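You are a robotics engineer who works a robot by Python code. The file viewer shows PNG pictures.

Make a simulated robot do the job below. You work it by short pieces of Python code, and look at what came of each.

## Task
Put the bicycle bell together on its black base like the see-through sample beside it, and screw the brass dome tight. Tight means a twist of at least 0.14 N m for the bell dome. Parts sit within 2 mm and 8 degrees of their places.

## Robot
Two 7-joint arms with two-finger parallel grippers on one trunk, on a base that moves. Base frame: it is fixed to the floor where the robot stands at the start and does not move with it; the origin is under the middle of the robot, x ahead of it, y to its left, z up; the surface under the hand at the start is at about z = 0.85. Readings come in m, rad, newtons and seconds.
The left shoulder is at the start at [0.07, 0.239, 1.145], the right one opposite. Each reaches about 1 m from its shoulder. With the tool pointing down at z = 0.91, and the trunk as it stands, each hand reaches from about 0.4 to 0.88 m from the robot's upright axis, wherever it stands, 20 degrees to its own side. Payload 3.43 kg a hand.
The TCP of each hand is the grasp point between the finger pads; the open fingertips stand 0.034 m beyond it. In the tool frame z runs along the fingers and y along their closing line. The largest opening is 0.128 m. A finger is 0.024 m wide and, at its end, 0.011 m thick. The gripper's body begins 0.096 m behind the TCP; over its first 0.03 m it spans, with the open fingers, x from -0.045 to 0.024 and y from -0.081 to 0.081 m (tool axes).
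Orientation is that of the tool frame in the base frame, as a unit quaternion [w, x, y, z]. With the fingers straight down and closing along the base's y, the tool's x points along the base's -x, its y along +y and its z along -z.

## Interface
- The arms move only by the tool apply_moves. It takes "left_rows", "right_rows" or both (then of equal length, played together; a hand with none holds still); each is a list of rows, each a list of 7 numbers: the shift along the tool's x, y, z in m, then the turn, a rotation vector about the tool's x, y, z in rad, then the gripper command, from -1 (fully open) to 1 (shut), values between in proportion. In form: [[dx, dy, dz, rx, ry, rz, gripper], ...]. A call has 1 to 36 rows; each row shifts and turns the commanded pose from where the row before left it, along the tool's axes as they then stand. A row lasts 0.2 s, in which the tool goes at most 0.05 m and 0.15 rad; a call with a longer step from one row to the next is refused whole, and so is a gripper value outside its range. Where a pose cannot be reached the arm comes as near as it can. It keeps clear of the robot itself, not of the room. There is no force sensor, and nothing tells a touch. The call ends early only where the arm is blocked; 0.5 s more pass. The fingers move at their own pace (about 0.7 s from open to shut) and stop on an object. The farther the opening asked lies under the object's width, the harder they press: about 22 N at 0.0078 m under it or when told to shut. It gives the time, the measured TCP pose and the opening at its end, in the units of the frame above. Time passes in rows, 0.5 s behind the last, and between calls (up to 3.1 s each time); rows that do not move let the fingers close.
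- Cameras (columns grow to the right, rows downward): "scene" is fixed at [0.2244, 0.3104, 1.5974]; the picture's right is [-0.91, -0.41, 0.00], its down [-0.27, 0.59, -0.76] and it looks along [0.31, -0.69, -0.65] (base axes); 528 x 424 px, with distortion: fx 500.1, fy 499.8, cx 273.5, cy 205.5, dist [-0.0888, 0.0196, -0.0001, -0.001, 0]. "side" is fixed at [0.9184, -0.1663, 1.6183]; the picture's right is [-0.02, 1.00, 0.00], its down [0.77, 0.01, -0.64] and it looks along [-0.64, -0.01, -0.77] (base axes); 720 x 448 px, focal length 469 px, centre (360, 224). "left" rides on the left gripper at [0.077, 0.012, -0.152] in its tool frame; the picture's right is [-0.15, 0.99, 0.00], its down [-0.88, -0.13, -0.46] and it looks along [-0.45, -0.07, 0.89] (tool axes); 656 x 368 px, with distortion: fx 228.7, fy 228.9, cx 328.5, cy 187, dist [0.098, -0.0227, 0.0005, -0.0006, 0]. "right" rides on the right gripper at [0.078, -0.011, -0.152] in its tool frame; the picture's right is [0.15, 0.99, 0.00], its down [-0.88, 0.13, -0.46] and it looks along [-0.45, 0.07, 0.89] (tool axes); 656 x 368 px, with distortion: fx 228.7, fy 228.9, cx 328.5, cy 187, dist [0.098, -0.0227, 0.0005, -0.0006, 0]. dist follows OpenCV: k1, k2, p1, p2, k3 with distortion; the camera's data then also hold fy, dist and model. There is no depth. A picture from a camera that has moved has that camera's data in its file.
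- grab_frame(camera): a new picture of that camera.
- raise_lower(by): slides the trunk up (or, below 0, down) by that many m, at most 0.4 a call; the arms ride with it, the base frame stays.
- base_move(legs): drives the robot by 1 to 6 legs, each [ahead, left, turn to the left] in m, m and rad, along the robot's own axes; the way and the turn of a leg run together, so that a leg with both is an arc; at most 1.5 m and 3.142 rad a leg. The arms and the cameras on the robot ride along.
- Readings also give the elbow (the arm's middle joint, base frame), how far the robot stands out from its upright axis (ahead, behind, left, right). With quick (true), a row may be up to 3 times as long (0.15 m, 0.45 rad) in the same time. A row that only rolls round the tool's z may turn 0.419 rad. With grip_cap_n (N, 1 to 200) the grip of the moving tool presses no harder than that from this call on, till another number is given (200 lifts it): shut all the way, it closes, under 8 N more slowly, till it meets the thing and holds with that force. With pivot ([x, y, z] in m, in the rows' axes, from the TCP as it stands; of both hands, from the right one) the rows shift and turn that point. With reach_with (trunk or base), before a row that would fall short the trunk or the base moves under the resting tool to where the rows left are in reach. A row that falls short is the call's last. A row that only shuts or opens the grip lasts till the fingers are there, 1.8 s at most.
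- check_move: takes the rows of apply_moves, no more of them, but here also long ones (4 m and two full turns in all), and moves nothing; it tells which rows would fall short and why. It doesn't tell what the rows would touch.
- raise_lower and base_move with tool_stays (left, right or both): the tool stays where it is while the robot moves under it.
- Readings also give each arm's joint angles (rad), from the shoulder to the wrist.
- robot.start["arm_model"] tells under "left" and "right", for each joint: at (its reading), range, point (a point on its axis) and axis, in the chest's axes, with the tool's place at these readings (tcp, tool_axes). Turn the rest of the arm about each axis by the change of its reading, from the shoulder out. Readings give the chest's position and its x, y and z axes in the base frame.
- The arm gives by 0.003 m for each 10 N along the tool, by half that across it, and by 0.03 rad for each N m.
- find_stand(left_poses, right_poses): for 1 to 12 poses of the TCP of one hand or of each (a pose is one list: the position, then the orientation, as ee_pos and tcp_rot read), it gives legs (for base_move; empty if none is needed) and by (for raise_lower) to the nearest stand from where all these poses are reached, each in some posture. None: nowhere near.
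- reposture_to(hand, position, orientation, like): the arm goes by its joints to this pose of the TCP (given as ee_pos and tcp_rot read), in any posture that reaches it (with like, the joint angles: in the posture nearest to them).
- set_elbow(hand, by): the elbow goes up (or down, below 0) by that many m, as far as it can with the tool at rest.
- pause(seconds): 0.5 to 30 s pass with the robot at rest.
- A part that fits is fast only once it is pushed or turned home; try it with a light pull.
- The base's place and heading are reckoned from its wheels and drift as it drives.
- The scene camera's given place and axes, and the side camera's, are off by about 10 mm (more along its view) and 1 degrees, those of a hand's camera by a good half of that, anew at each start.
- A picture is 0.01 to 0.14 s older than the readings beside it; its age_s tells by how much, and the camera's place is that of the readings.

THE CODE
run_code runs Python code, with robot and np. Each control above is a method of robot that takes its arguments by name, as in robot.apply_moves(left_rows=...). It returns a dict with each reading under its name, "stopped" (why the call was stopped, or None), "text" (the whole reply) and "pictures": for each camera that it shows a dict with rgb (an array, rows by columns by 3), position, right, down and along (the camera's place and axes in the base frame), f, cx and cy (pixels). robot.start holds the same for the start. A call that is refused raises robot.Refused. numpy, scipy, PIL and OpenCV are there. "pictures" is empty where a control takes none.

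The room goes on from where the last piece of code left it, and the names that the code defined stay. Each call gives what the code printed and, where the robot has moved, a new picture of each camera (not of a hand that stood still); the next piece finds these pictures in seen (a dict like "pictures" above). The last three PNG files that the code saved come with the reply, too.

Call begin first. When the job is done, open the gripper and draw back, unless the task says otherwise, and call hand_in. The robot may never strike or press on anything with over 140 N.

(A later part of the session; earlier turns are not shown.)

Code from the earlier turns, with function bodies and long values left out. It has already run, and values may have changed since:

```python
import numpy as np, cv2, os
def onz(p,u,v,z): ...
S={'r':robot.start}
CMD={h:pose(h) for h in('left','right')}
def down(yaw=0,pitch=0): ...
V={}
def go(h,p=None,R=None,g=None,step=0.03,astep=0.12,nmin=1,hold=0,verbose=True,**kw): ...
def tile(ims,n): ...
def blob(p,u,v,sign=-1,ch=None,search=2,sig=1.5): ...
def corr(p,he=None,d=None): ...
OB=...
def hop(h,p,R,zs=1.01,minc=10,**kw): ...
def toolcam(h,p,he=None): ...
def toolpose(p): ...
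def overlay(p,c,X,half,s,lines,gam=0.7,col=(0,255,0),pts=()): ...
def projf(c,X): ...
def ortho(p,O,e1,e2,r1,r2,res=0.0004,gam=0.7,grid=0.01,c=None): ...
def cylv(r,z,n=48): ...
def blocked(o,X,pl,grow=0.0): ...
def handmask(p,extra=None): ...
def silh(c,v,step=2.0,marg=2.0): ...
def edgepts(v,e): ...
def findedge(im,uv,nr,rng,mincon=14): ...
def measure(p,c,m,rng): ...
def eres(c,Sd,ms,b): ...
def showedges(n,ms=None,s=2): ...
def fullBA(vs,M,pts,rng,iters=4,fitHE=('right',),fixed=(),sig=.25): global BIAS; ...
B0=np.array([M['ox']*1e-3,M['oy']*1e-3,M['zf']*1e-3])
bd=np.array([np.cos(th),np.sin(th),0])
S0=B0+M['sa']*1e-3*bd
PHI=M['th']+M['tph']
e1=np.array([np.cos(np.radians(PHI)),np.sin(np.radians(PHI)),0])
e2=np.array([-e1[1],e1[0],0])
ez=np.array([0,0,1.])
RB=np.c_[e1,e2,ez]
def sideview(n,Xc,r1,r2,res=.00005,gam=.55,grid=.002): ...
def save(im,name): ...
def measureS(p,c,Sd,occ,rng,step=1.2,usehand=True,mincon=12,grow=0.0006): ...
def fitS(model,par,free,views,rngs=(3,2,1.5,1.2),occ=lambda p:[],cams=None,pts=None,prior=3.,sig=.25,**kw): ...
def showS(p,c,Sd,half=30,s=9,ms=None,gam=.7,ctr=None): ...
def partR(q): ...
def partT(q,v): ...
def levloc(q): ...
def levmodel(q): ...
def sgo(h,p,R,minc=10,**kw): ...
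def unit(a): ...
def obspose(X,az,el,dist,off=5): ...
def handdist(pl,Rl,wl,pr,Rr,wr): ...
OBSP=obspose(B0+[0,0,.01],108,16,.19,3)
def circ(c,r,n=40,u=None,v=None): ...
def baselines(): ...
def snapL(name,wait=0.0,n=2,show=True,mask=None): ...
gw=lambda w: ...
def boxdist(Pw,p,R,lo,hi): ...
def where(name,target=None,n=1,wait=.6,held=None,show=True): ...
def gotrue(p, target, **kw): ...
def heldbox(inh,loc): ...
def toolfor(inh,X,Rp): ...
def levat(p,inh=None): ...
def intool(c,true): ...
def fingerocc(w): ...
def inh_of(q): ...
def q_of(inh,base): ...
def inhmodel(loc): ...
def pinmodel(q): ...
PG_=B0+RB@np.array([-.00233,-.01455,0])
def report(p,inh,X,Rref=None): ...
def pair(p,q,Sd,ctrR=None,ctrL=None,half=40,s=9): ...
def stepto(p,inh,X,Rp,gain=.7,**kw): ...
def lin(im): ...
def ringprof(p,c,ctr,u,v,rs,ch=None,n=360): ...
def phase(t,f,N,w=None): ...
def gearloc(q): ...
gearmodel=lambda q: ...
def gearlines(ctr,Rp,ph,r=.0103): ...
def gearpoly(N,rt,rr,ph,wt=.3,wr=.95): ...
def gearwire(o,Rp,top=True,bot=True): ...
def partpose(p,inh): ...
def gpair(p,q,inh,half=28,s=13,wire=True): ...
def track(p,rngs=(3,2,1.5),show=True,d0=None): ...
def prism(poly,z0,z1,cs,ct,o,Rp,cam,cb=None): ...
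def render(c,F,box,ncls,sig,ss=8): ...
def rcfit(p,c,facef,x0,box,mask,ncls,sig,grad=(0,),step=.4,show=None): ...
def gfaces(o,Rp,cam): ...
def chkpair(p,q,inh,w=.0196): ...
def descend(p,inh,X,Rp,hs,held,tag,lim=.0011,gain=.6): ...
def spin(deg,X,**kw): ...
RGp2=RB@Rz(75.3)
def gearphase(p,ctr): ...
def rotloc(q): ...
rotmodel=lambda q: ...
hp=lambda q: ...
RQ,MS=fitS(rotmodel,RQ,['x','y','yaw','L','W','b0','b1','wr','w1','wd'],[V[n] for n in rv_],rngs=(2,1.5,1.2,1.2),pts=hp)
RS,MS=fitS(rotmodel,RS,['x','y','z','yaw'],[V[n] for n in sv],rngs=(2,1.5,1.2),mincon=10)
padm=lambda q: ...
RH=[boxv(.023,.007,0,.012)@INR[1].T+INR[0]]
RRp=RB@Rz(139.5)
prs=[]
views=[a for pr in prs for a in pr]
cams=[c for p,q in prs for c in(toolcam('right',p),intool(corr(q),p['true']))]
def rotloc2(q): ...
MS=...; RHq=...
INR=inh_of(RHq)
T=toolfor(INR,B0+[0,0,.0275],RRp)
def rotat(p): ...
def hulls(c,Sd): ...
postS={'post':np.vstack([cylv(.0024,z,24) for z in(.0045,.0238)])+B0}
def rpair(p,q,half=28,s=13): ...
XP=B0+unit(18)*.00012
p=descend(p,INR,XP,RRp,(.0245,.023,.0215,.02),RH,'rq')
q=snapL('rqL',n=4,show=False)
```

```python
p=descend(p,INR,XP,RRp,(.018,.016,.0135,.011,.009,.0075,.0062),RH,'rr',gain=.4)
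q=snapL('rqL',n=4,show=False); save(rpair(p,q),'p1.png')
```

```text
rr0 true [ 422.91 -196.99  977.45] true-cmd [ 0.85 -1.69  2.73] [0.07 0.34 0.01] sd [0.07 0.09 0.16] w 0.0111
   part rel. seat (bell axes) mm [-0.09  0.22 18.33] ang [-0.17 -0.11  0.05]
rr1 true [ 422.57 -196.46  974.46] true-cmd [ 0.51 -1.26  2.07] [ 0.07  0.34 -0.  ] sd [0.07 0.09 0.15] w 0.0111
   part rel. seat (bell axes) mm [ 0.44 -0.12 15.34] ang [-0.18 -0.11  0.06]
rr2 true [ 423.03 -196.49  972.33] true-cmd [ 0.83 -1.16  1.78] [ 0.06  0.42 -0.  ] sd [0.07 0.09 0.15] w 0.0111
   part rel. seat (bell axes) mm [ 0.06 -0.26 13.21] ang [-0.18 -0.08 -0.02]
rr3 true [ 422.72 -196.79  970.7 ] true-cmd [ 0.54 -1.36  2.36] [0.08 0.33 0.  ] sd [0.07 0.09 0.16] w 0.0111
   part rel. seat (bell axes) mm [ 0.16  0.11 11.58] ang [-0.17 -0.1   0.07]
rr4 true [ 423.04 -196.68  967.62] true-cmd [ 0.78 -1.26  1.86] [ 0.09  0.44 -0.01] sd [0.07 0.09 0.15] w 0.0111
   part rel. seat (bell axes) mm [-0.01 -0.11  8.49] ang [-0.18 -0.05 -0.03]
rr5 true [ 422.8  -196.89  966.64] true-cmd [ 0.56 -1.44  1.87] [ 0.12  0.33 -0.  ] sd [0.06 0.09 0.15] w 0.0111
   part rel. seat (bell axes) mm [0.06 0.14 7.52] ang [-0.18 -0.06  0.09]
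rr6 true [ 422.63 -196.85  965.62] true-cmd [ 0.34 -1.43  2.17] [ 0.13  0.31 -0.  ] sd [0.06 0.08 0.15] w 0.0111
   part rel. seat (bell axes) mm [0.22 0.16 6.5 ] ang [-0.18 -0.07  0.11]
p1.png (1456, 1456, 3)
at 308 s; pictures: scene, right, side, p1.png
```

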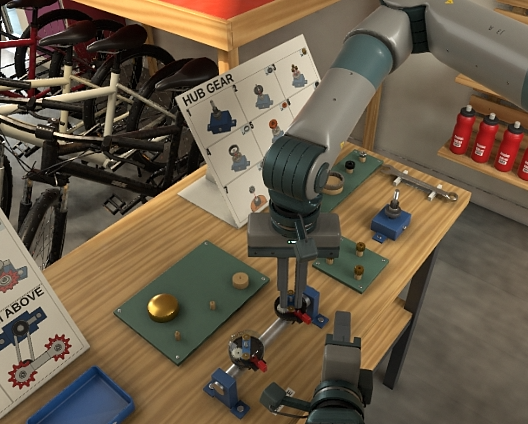

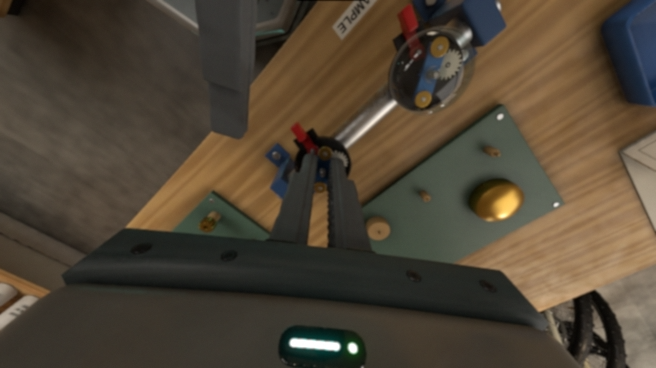

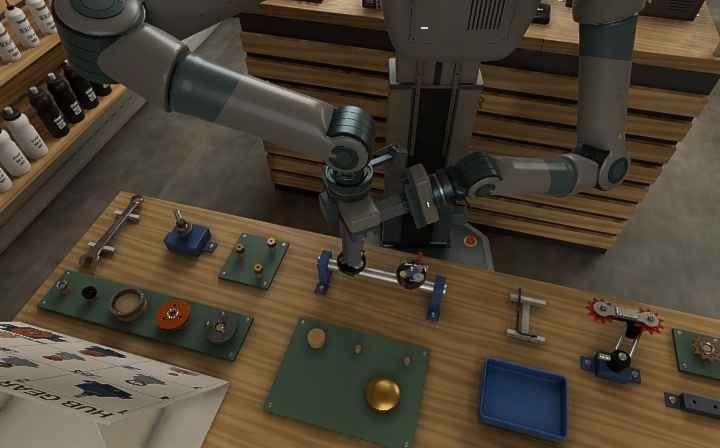

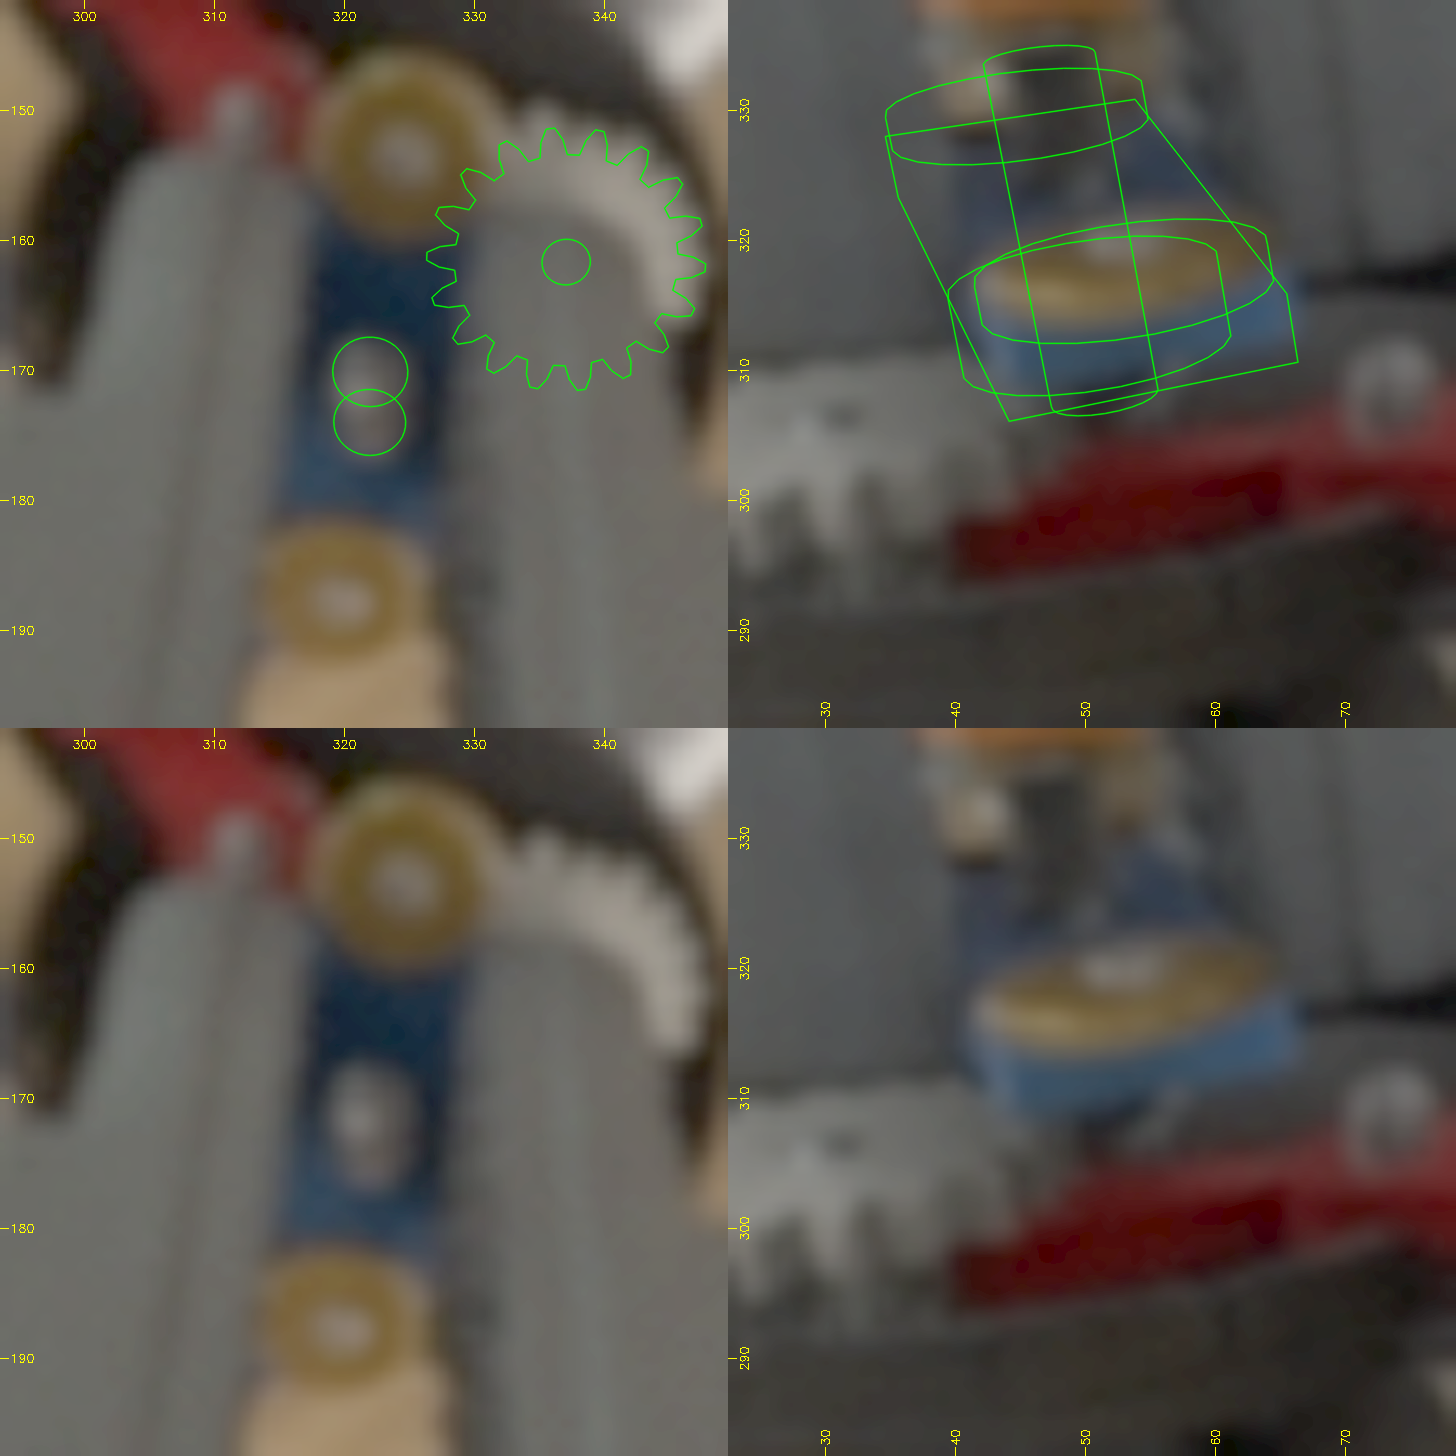

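```python
p=descend(p,INR,XP,RRp,(.005,.004,.0033,.0028),RH,'rs',gain=.3,lim=.0009)
q=snapL('rqL',n=4,show=False); save(rpair(p,q)[:728],'p1.png')
```

```text
rs0 true [ 422.57 -196.9   964.8 ] true-cmd [ 0.2  -1.5   2.85] [ 0.17  0.28 -0.01] sd [0.06 0.08 0.15] w 0.0111
   part rel. seat (bell axes) mm [0.25 0.2  5.68] ang [-0.18 -0.04  0.14]
rs1 true [ 422.57 -196.85  962.99] true-cmd [ 0.11 -1.48  2.71] [ 0.14  0.28 -0.  ] sd [0.06 0.08 0.14] w 0.0111
   part rel. seat (bell axes) mm [0.26 0.18 3.86] ang [-0.18 -0.07  0.14]
rs2 true [ 422.71 -196.76  962.99] true-cmd [ 0.15 -1.39  3.29] [ 0.07  0.42 -0.  ] sd [0.06 0.08 0.14] w 0.0111
   part rel. seat (bell axes) mm [0.25 0.12 3.87] ang [-0.18 -0.08 -0.02]
held up
p1.png (728, 1456, 3)
at 311 s; pictures: scene, side, p1.png
```

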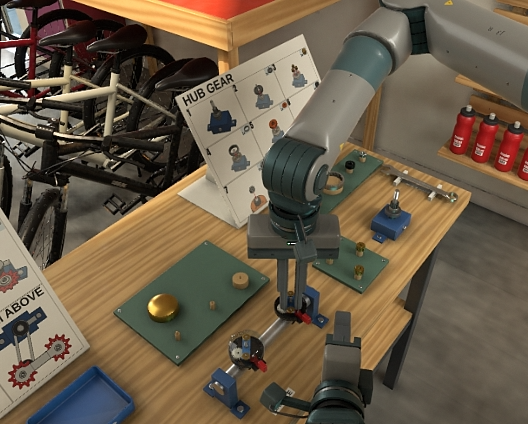

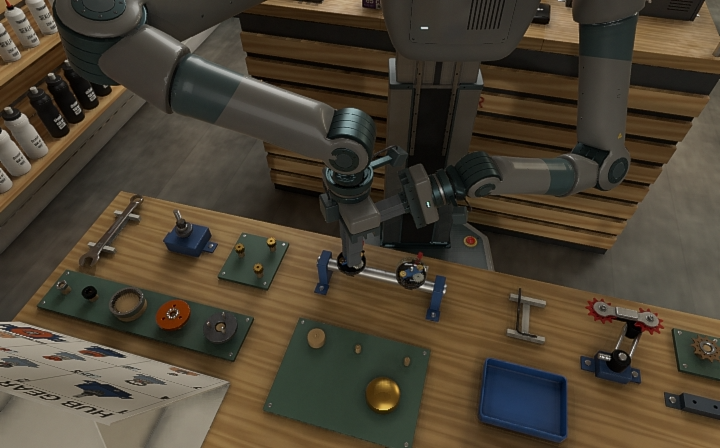

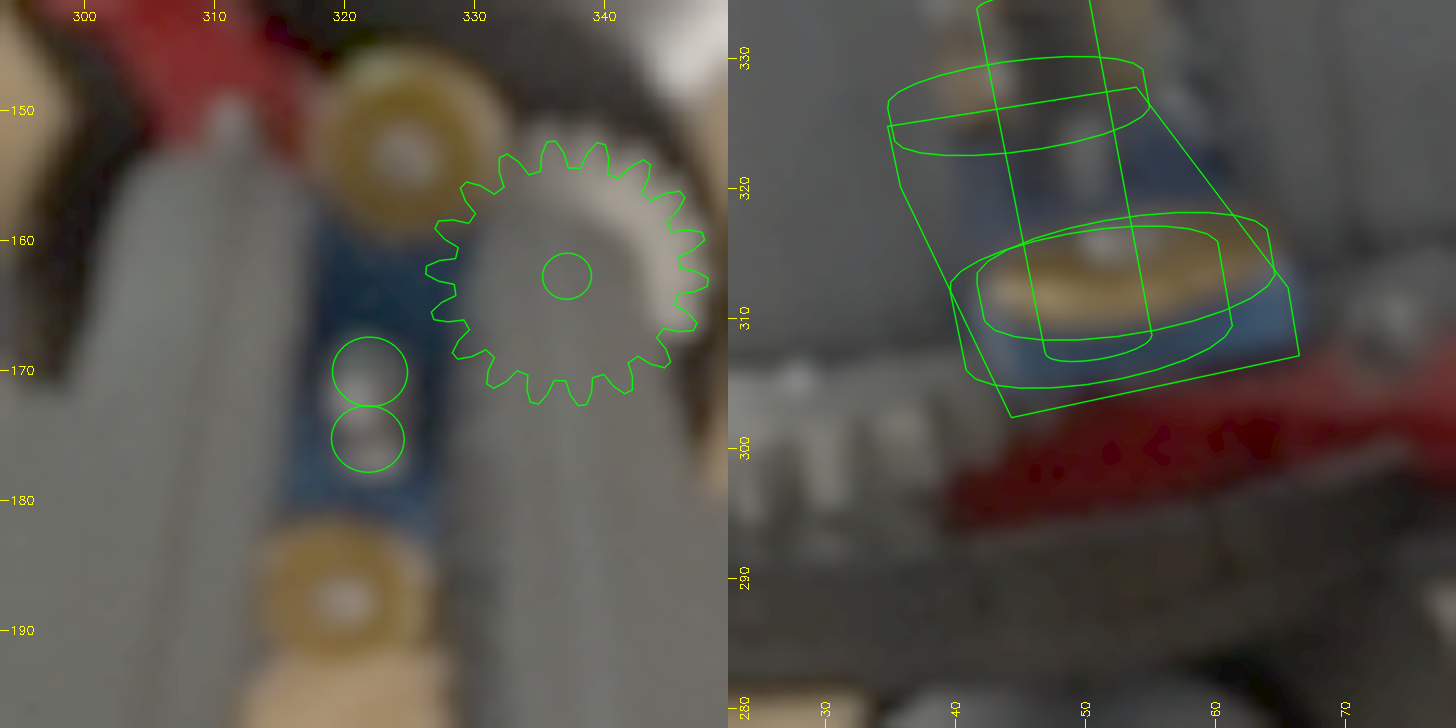

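```python
go('right',CMD['right'][0]+[0,0,.0014],verbose=False)
go('right',g=gw(.018),hold=2)
go('right',CMD['right'][0]+[0,0,.018],step=.004,verbose=False)
go('right',CMD['right'][0]+[0,0,.03],step=.015,verbose=False)
go('right',B0+[0,0,.10]-bd*.035,down(-104),verbose=False)
q=snapL('u1L',n=4)
go('right',g=gw(.09),hold=2,verbose=False)
p=where('u1',n=4)
RW={**RS,'x':B0[0]*1e3,'y':B0[1]*1e3,'yaw':PHI-40.5,'b0':8.8}
RW,MS=fitS(rotmodel,RW,['x','y','z','yaw'],[p,q],rngs=(2,1.5,1.2),mincon=10)
print((np.array([RW['x'],RW['y'],RW['z']])*1e-3-B0)@RB*1e3,RW['yaw']-PHI, gearphase(p,PG_+[0,0,.009]))
save(np.vstack([np.hstack([ortho(v,X_+[0,0,.009],e1,e2,(-.032,.052),(-.032,.032),.0001,.6,.005) for v,X_ in((p,B0),(V['s5'],S0))]),np.hstack([np.rot90(overlay(q,corr(q),B0+[0,0,.008],60,7,L,.55)) for L in([],hulls(corr(q),rotmodel(RW)))])[:,:1680]]),'p1.png')
```

```text
right at [ 0.4219 -0.1974  0.9626] err mm [-0.66 -2.03  1.49] rot err deg [ 0.08  0.54 -0.05] w 0.0185
track n 53 med 0.10 d [ 0.73  2.6  -1.44] [ 0.29 -0.    0.04] sd [0.14 0.09 0.2 ]
u1 true [ 415.16 -232.94 1022.59] true-cmd [ 0.52 -1.27  2.76] [ 0.02  0.11 -0.15] sd [0.09 0.11 0.22] w 0.0905
n 135 med 0.146 x=423.78(0.04) y=-197.27(0.09) z=925.84(0.10) yaw=113.69(0.14)
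[-0.2505 -0.6512  6.0122] -40.95860418085411 (np.float64(0.0056722157344580235), np.float64(-4.2050246497151615))
p1.png (1480, 1680, 3)
at 319 s; pictures: scene, right, side, p1.png
```

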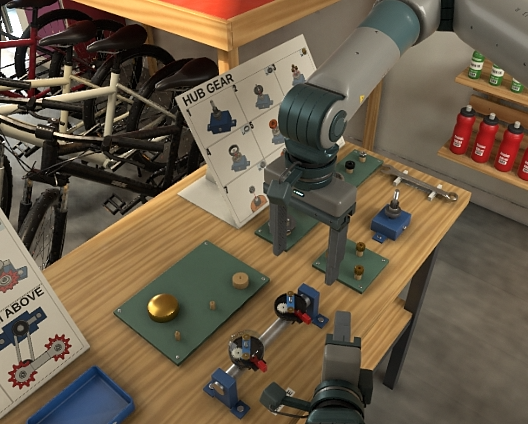

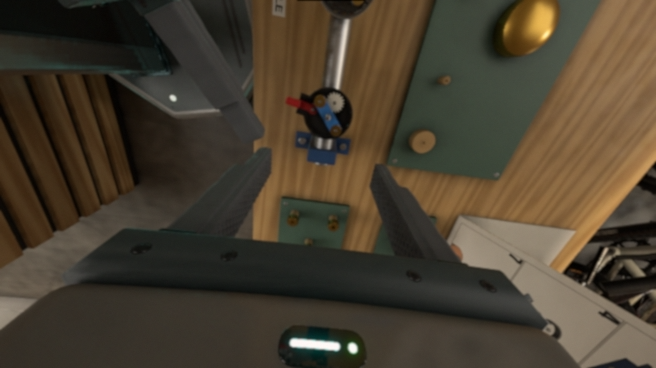

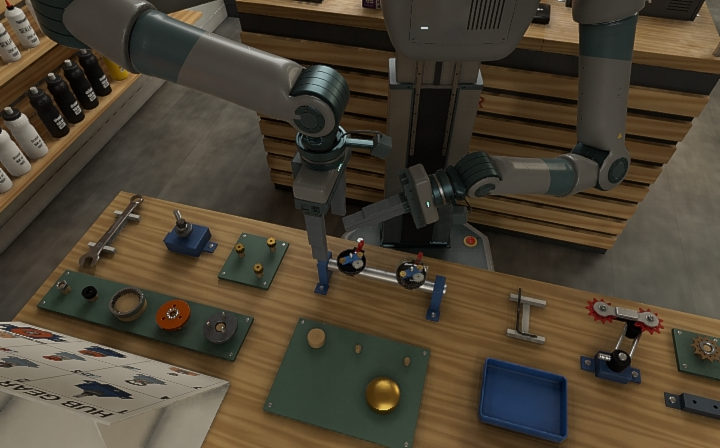

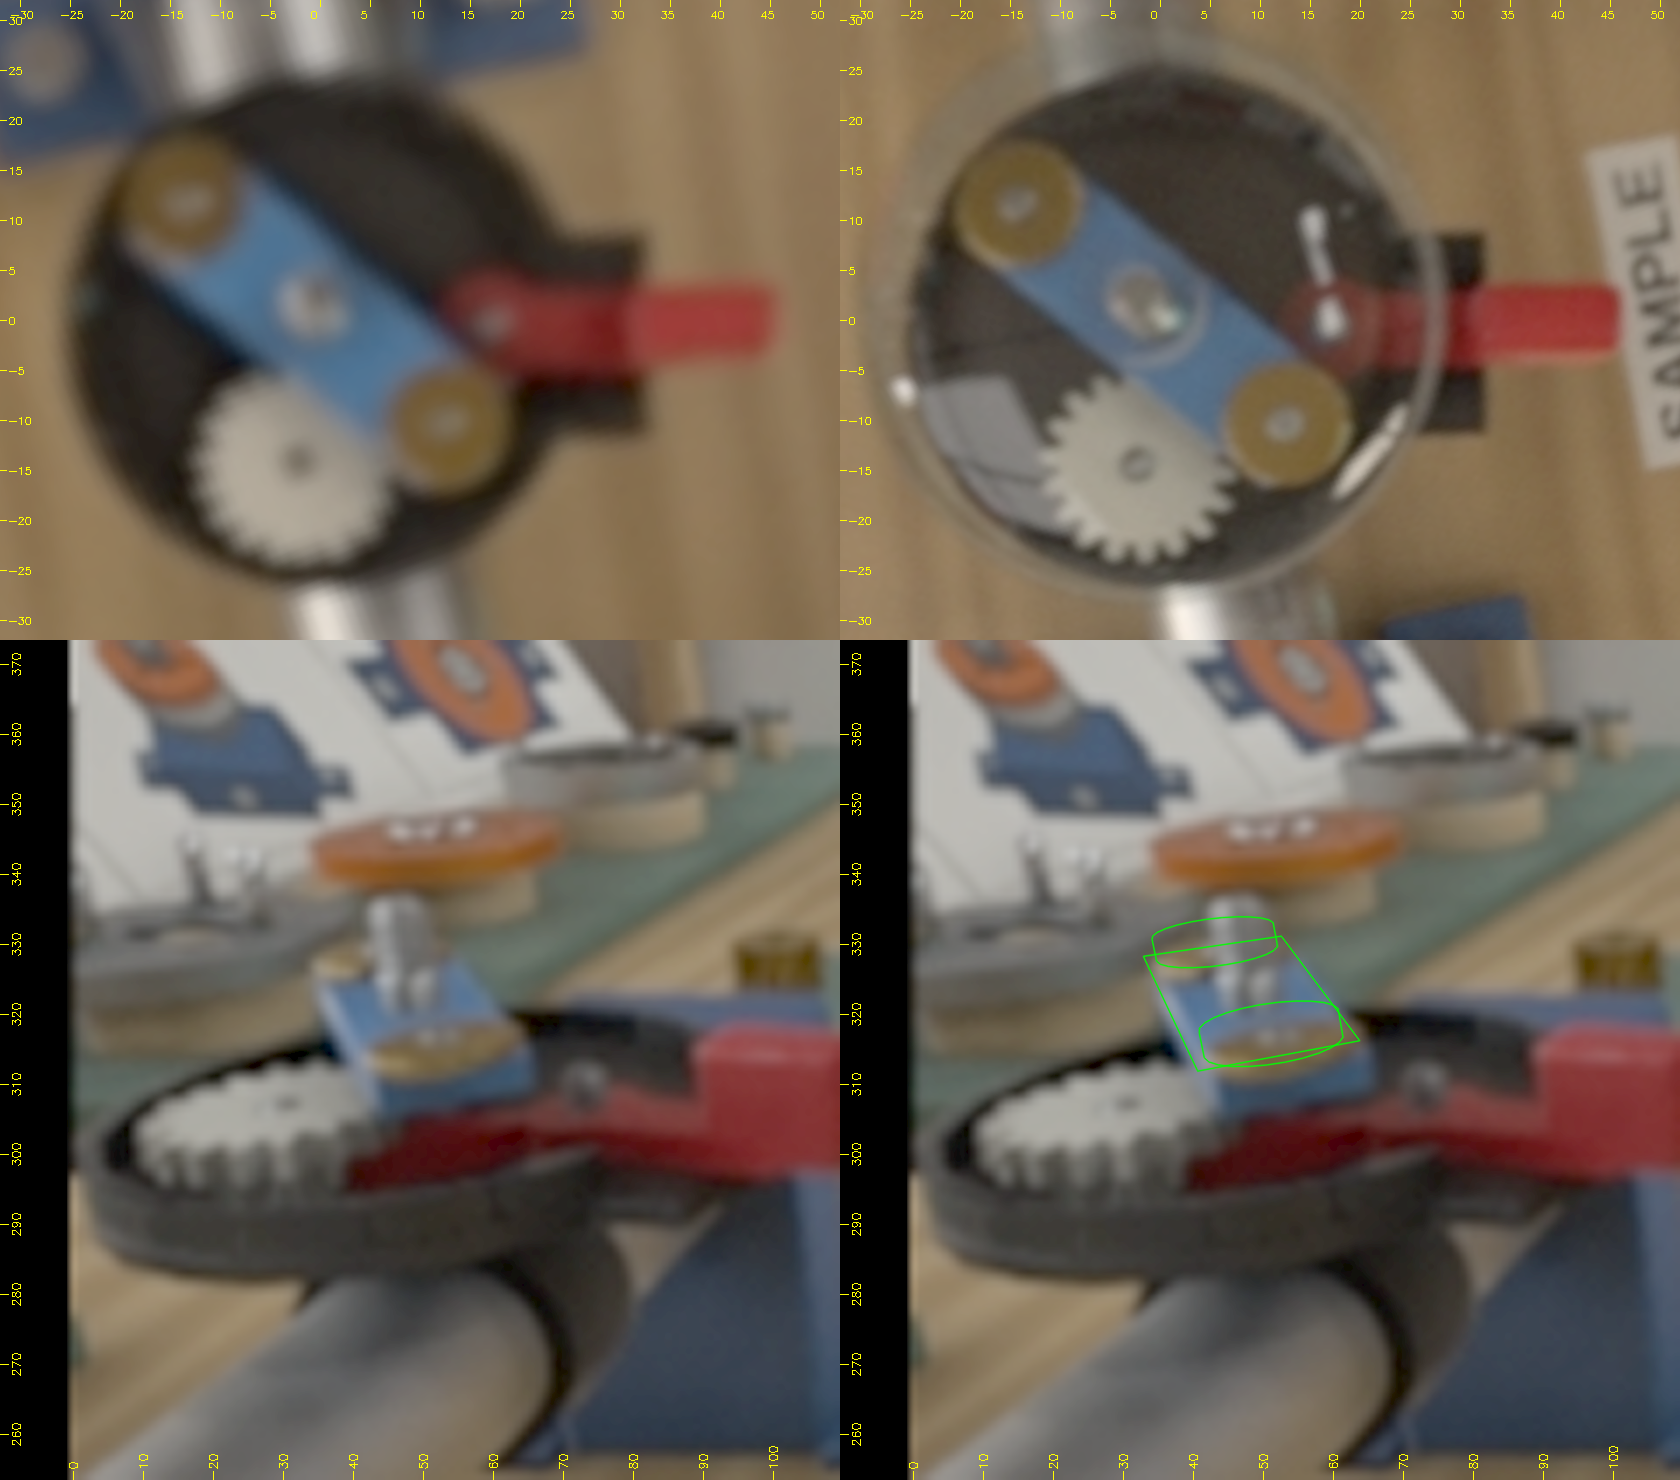

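```python
go('right',CMD['right'][0]+[0.04,-.02,.02],verbose=False)
sgo('left',OBSP[0]+[-.02,.03,.02],OBSP[1],minc=20,step=.02,verbose=False)
LPARK=(np.array([.34,.08,1.02]),OBSP[1]); sgo('left',*LPARK,minc=20); print(S['r']['left_joint angles'],S['r']['left_elbow'])
OB['blev']=((B0+e1*.038)[:2],.008,.012,.934); OB['base']=(B0[:2],.03,.03,.936)
off=np.array([.0005,-.001,.0025])
def like(n,shift): tp,tR=toolpose(V[n]); return tp+shift-off,tR
go('right',g=-1.,hold=2,verbose=False)
hop('right',*like('s5',-.11*bd),zs=1.02); a=where('u5',n=3)
sgo('right',*like('s4',-.11*bd)); b=where('u4',n=3)
hop('right',*like('s6',-.11*bd),zs=1.03); c_=where('u6',n=3)
save(np.vstack([np.hstack([ortho(V[n],X_+[0,0,.0126],e1,e2,(-.032,.052),(-.03,.03),.0001,.6,.005) for n,X_ in(('u4',B0),('s4',S0))]),np.hstack([ortho(V[n],X_,e1,ez,(-.036,.048),(-.022,.038),.0001,.6,.005) for n,X_ in(('u6',B0),('s6',S0))])]),'p1.png')
RM={**RQ,'b0':5.2,'L':19.8}
for X_,ns in((B0,('u4','u5','u6')),(S0,('s4','s5','s6'))):
    R_,_=fitS(rotmodel,{**RM,'x':X_[0]*1e3,'y':X_[1]*1e3,'z':X_[2]*1e3+4,'yaw':PHI-40},['x','y','z','yaw'],[V[n] for n in ns],rngs=(2,1.5,1.2),mincon=10)
    print((np.array([R_['x'],R_['y'],R_['z']])*1e-3-X_)@RB*1e3,R_['yaw']-PHI)
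```

```text
left at [0.3396 0.0792 1.0199] err mm [-0.4 -0.8 -0.1] rot err deg [-0.02 -0.24 -0.02] w 0.0
[0.464, 1.07, -1.059, 2.393, -1.845, 0.302, 1.152] [0.1292, 0.5985, 1.1054]
right at [ 0.404  -0.252   0.9124] err mm [-0.19 -2.73  4.57] rot err deg [-0.15  0.4   0.04] w 0.1279
u5 true [ 404.   -251.14  911.65] true-cmd [-0.19 -1.87  3.82] [-0.28  0.35  0.02] sd [0.04 0.04 0.09] w 0.1279
right at [ 0.4149 -0.2063  0.9127] err mm [ 0.16 -0.92  4.34] rot err deg [-0.09  0.12 -0.04] w 0.1279
u4 true [ 414.11 -206.01  911.7 ] true-cmd [-0.62 -0.64  3.34] [-0.03  0.18  0.12] sd [0.03 0.05 0.09] w 0.1279
right at [ 0.4054 -0.2473  0.9775] err mm [ 0.59 -2.08  2.4 ] rot err deg [-0.11  0.26 -0.03] w 0.1279
u6 true [ 405.23 -246.3   978.42] true-cmd [ 0.41 -1.08  3.33] [-0.05  0.18 -0.14] sd [0.06 0.16 0.12] w 0.1279
p1.png (1200, 1680, 3)
n 283 med 0.24 x=423.58(0.02) y=-197.78(0.03) z=924.17(0.05) yaw=113.68(0.10)
[-0.2923 -0.1023  4.3442] -40.966894122105714
n 277 med 0.241 x=450.48(0.02) y=-91.06(0.04) z=924.21(0.06) yaw=115.44(0.10)
[-0.035  -0.2188  4.38  ] -39.209353900105995
at 336 s; pictures: scene, right, left, side, p1.png
```

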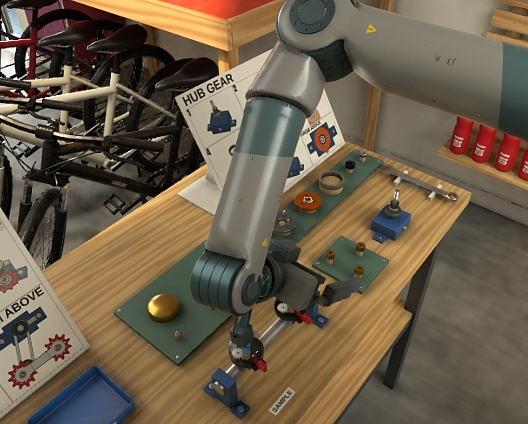

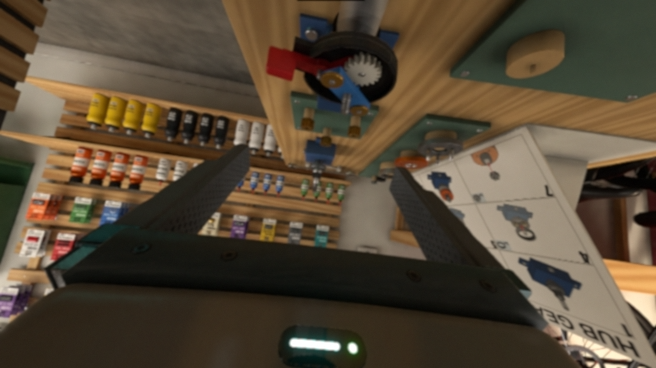

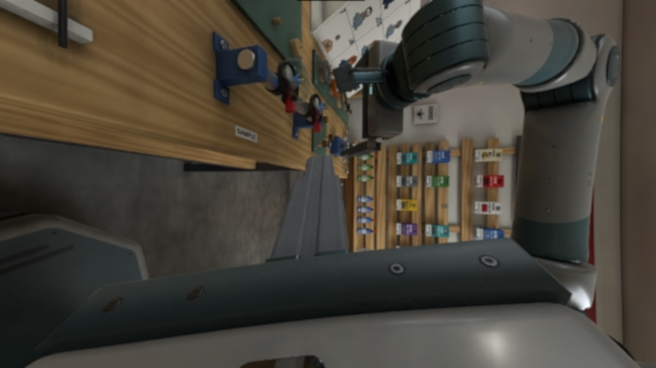

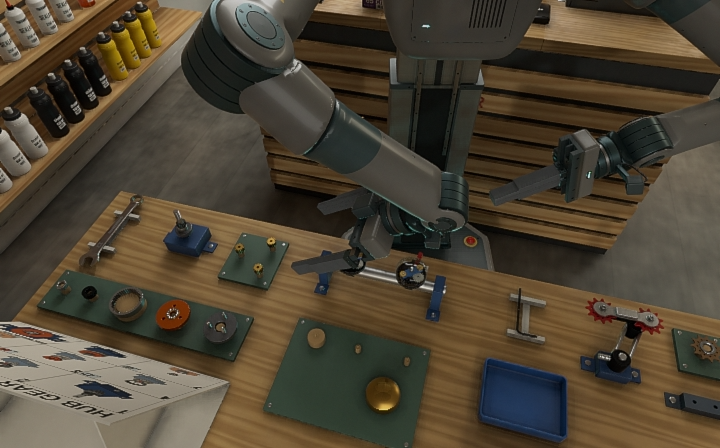

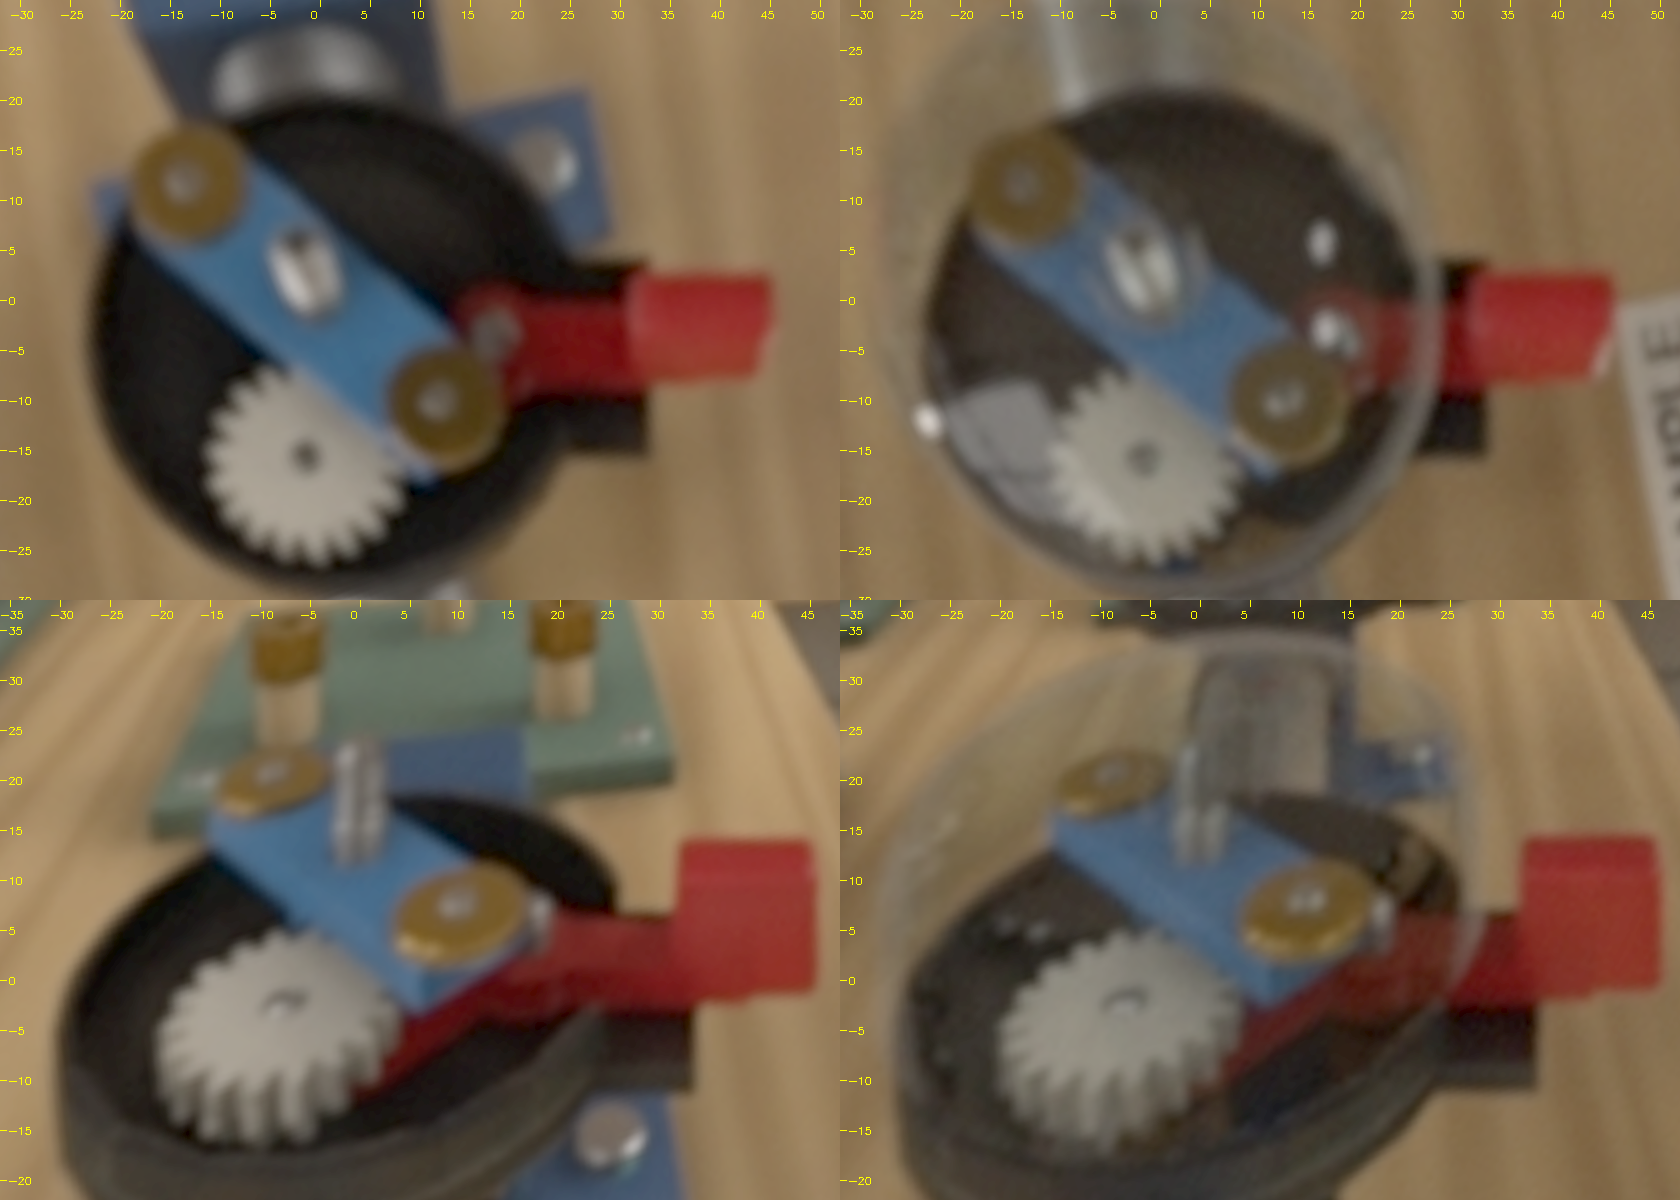

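```python
def domeloc(q):
    rings=[cylv(q['R'],0,40),cylv(q['R'],q['hc']/2,40)]
    for t in np.radians([0,12,24,36,48,60,72,84]):
        rings.append(cylv(q['R']*np.cos(t)**(2/q['n']),q['hc']+(q['H']-q['hc'])*np.sin(t)**(2/q['n']),40))
    return {'dome':np.vstack(rings)}
domemodel=lambda q:{k:partT(q,v) for k,v in domeloc(q).items()}
DQ=dict(x=644.5,y=-139.5,z=858.3,yaw=0.,pitch=0.,roll=0.,R=27.5,hc=12.,H=23.,n=2.)
dv=['m3','c0','c1','c3','c5','s2','s3','s4','s5','s6','g1','g2','g3','ga','gc','rc','ro1','rs2','b9','b10','p1','u1','L0','L2','L3','L5','b1','u4']
DQ,MS=fitS(domemodel,DQ,['x','y','R','hc','H'],[V[n] for n in dv],rngs=(4,3,2),step=2.)
DQ,MS=fitS(domemodel,DQ,['x','y','z','R','hc','H','n'],[V[n] for n in dv],rngs=(2,1.5,1.5),step=2.)
save(tile([showS(V[n],corr(V[n]),domemodel(DQ),60,3,ms,.55) for n,ms in zip(dv,MS) if n in('c0','c1','c5','s4','s5','s6','g3','gc','rs2','L2','L5','u4','b9','p1','m3')],5),'p1.png')
DS={**DQ,'x':S0[0]*1e3,'y':S0[1]*1e3,'z':B0[2]*1e3+5}
sv2=['s4','s6','b7','b8','c5','c0','b10','L3','L6','L7','b12','b9']
save(tile([showS(V[n],corr(V[n]),domemodel(DS),70,3,None,.55) for n in sv2],4),'p2.png')
```

```text
n 1162 med 0.307 x=643.87(0.03) y=-141.03(0.02) R=27.96(0.02) hc=9.63(0.17) H=26.31(0.23)
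n 1132 med 0.261 x=643.96(0.03) y=-141.06(0.02) z=857.87(0.08) R=27.92(0.03) hc=6.31(0.57) H=22.72(0.41) n=3.21(0.19)
p1.png (1080, 1800, 3)
p2.png (1260, 1680, 3)
at 336 s; pictures: p1.png, p2.png
```

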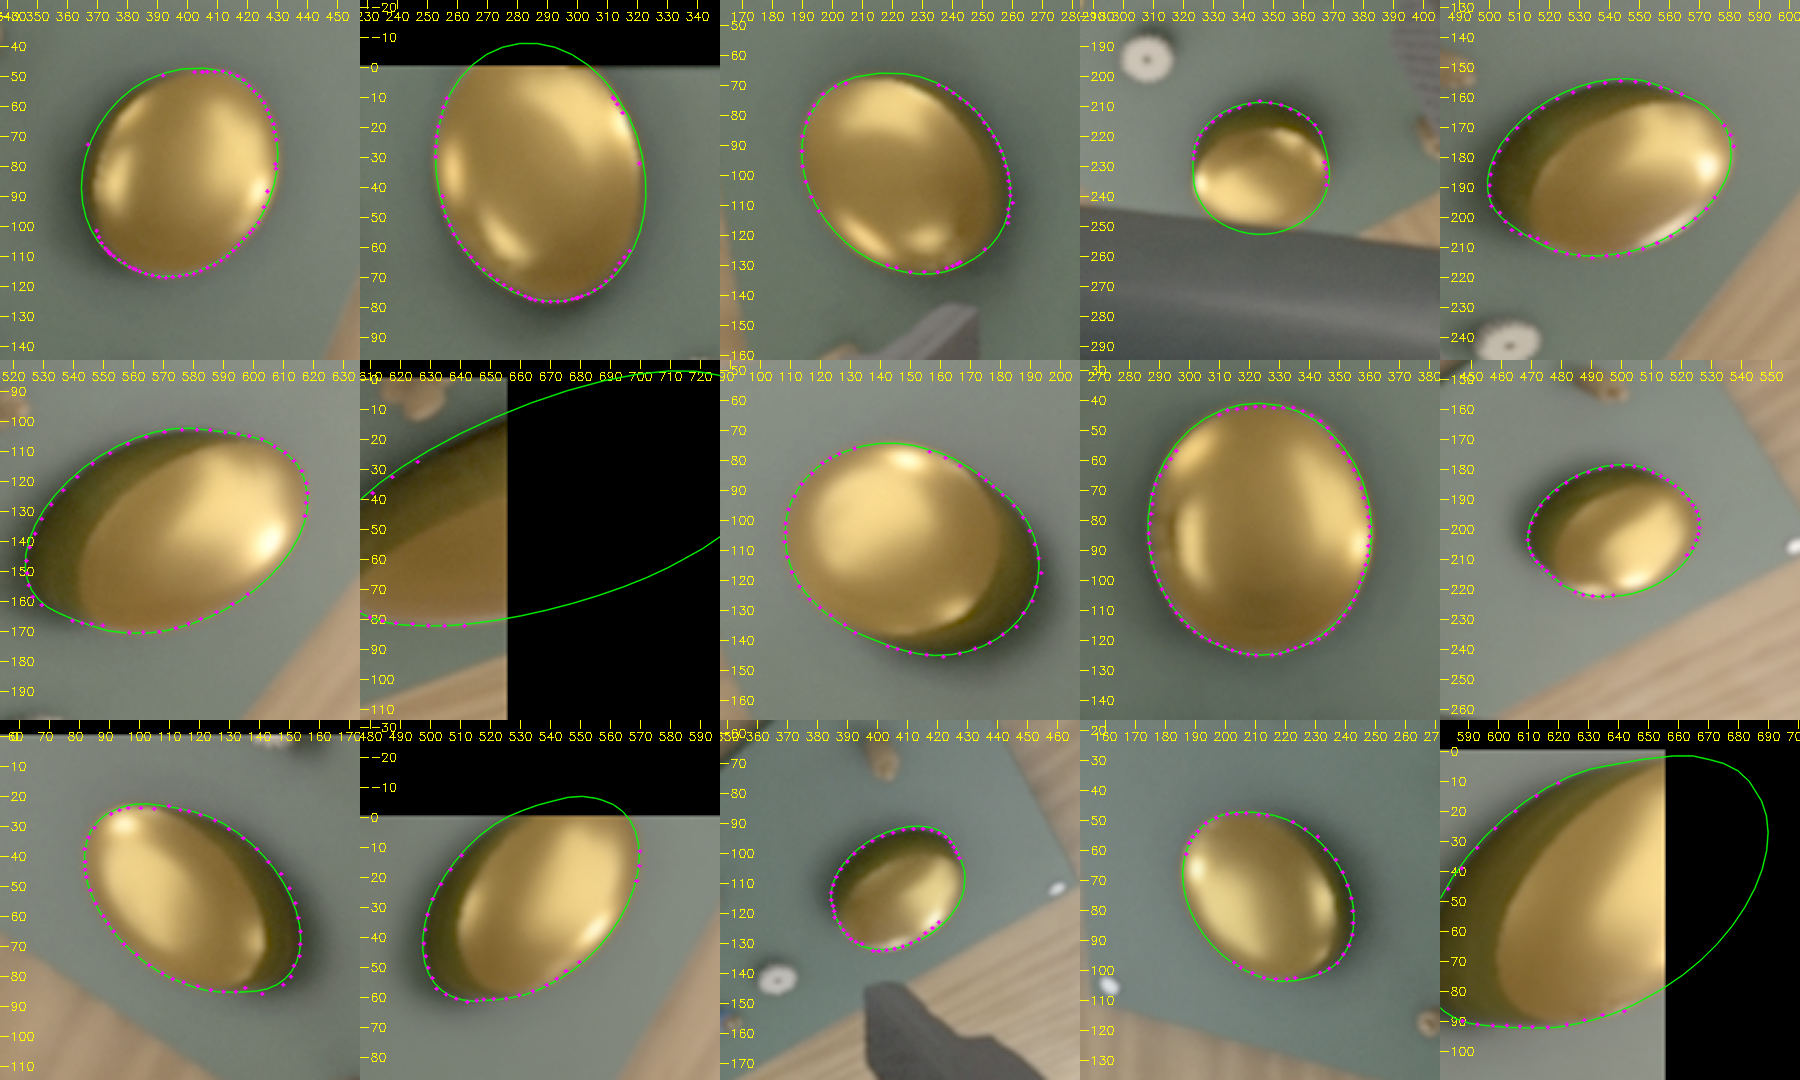

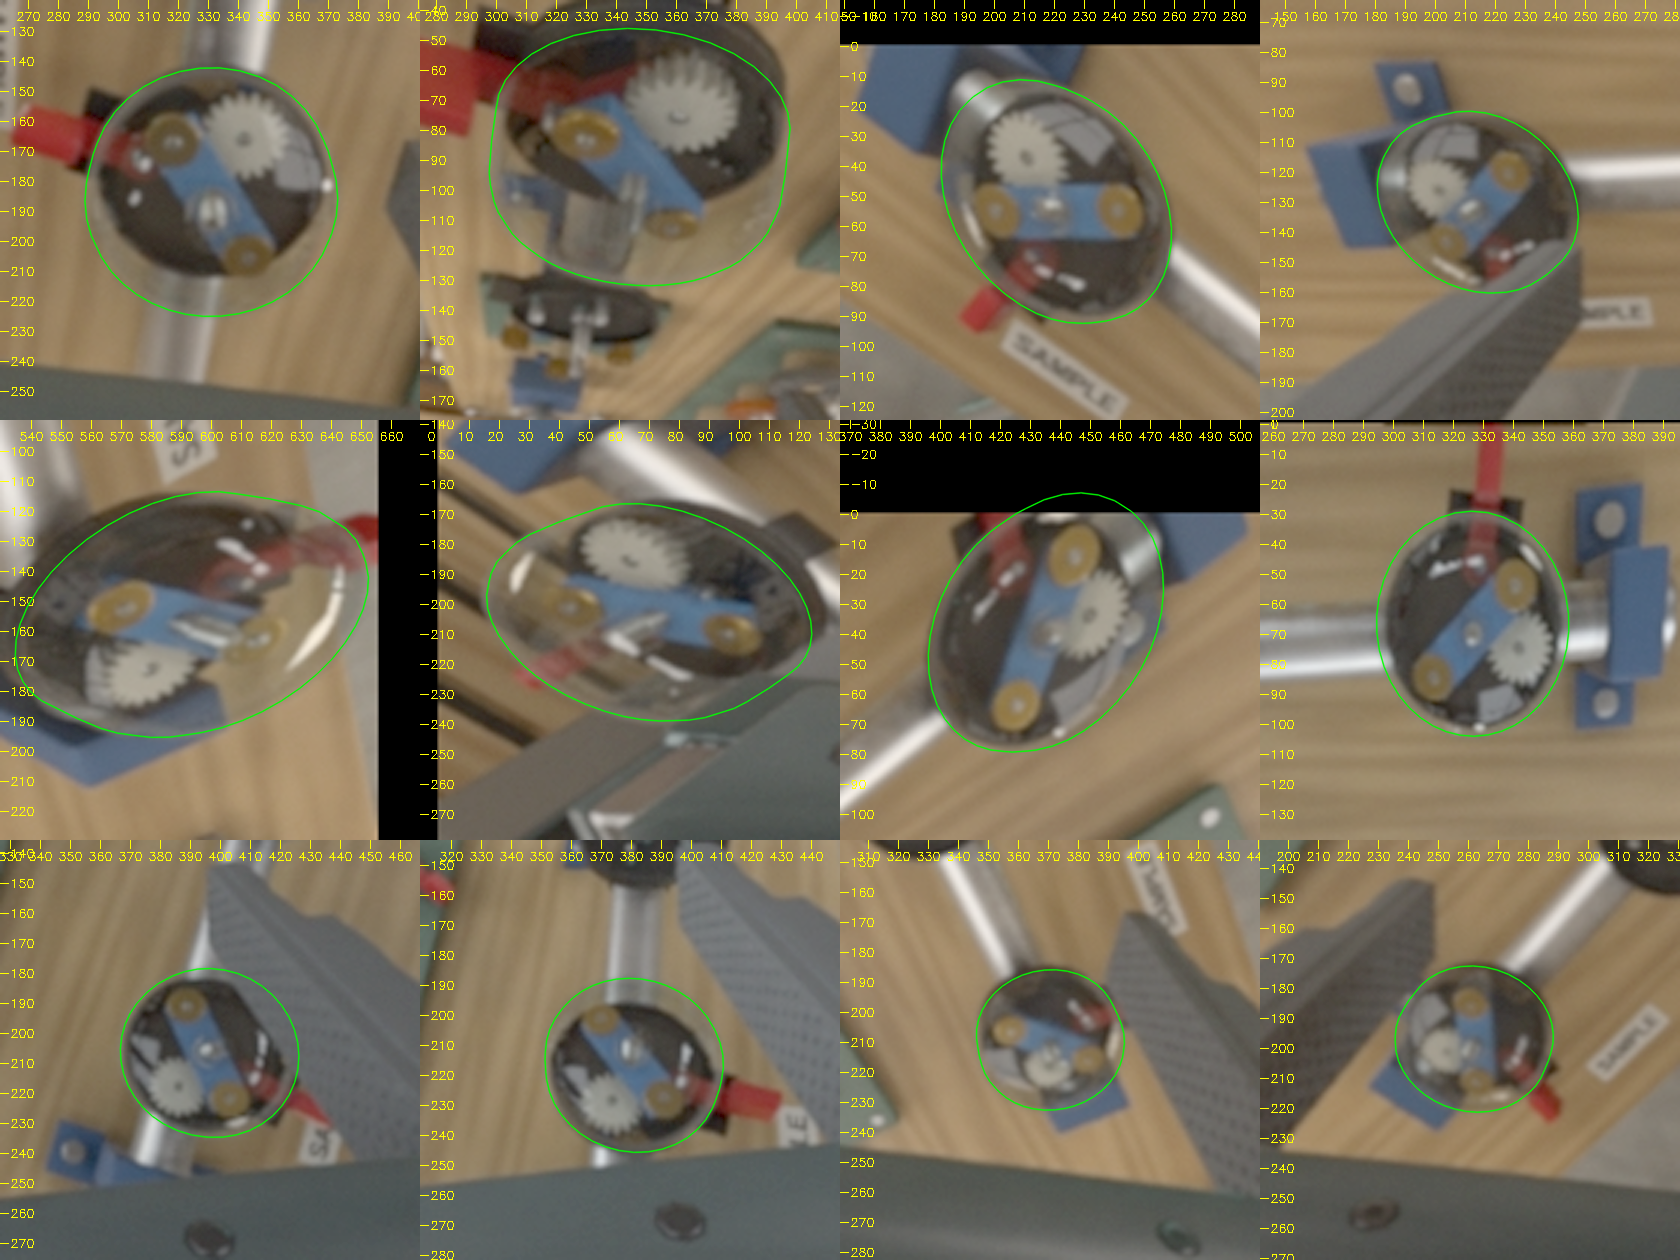

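```python
DC=np.array([.64393,-.14105,.8582]); RD=down(-162); tg=DC+[0,0,.004+.034]
sgo('right',CMD['right'][0]+[0,0,.06],CMD['right'][1],verbose=False)
sgo('right',[.47,-.22,1.04],down(-120),g=gw(.070),verbose=False)
sgo('right',tg+[0,0,.07],RD,verbose=False)
p=where('da',(tg+[0,0,.07],RD))
gotrue(p,(tg+[0,0,.025],RD),step=.015); p=where('db',(tg+[0,0,.025],RD))
gotrue(p,(tg+[0,0,.003],RD),step=.006); p=where('dc',(tg,RD),n=2)
save(np.hstack([showS(V[n],corr(V[n]),domemodel(DQ),55,7,gam=.55) for n in('db','dc')]),'p1.png')
```

```text
da true [ 643.59 -142.86  967.07] true-cmd [-0.34 -1.81  0.87] [ 0.11  0.27 -0.06] sd [0.21 0.2  0.39] w 0.0704
   to go (tool axes) mm [ 0.88 -1.61  0.88] deg [-0.18  0.22 -0.06]
db true [ 644.5  -140.48  921.82] true-cmd [ 0.22 -1.24  1.5 ] [-0.13  0.02 -0.16] sd [0.13 0.13 0.34] w 0.0704
   to go (tool axes) mm [-0.72  0.37  0.62] deg [ 0.3  -0.16 -0.1 ]
dc true [ 643.1  -141.46  899.69] true-cmd [-0.61 -1.64  1.98] [ 0.06  0.21 -0.21] sd [0.11 0.11 0.44] w 0.0704
   to go (tool axes) mm [ 0.93 -0.11  3.48] deg [-0.24  0.12 -0.05]
p1.png (770, 1540, 3)
at 347 s; pictures: scene, right, side, p1.png
```

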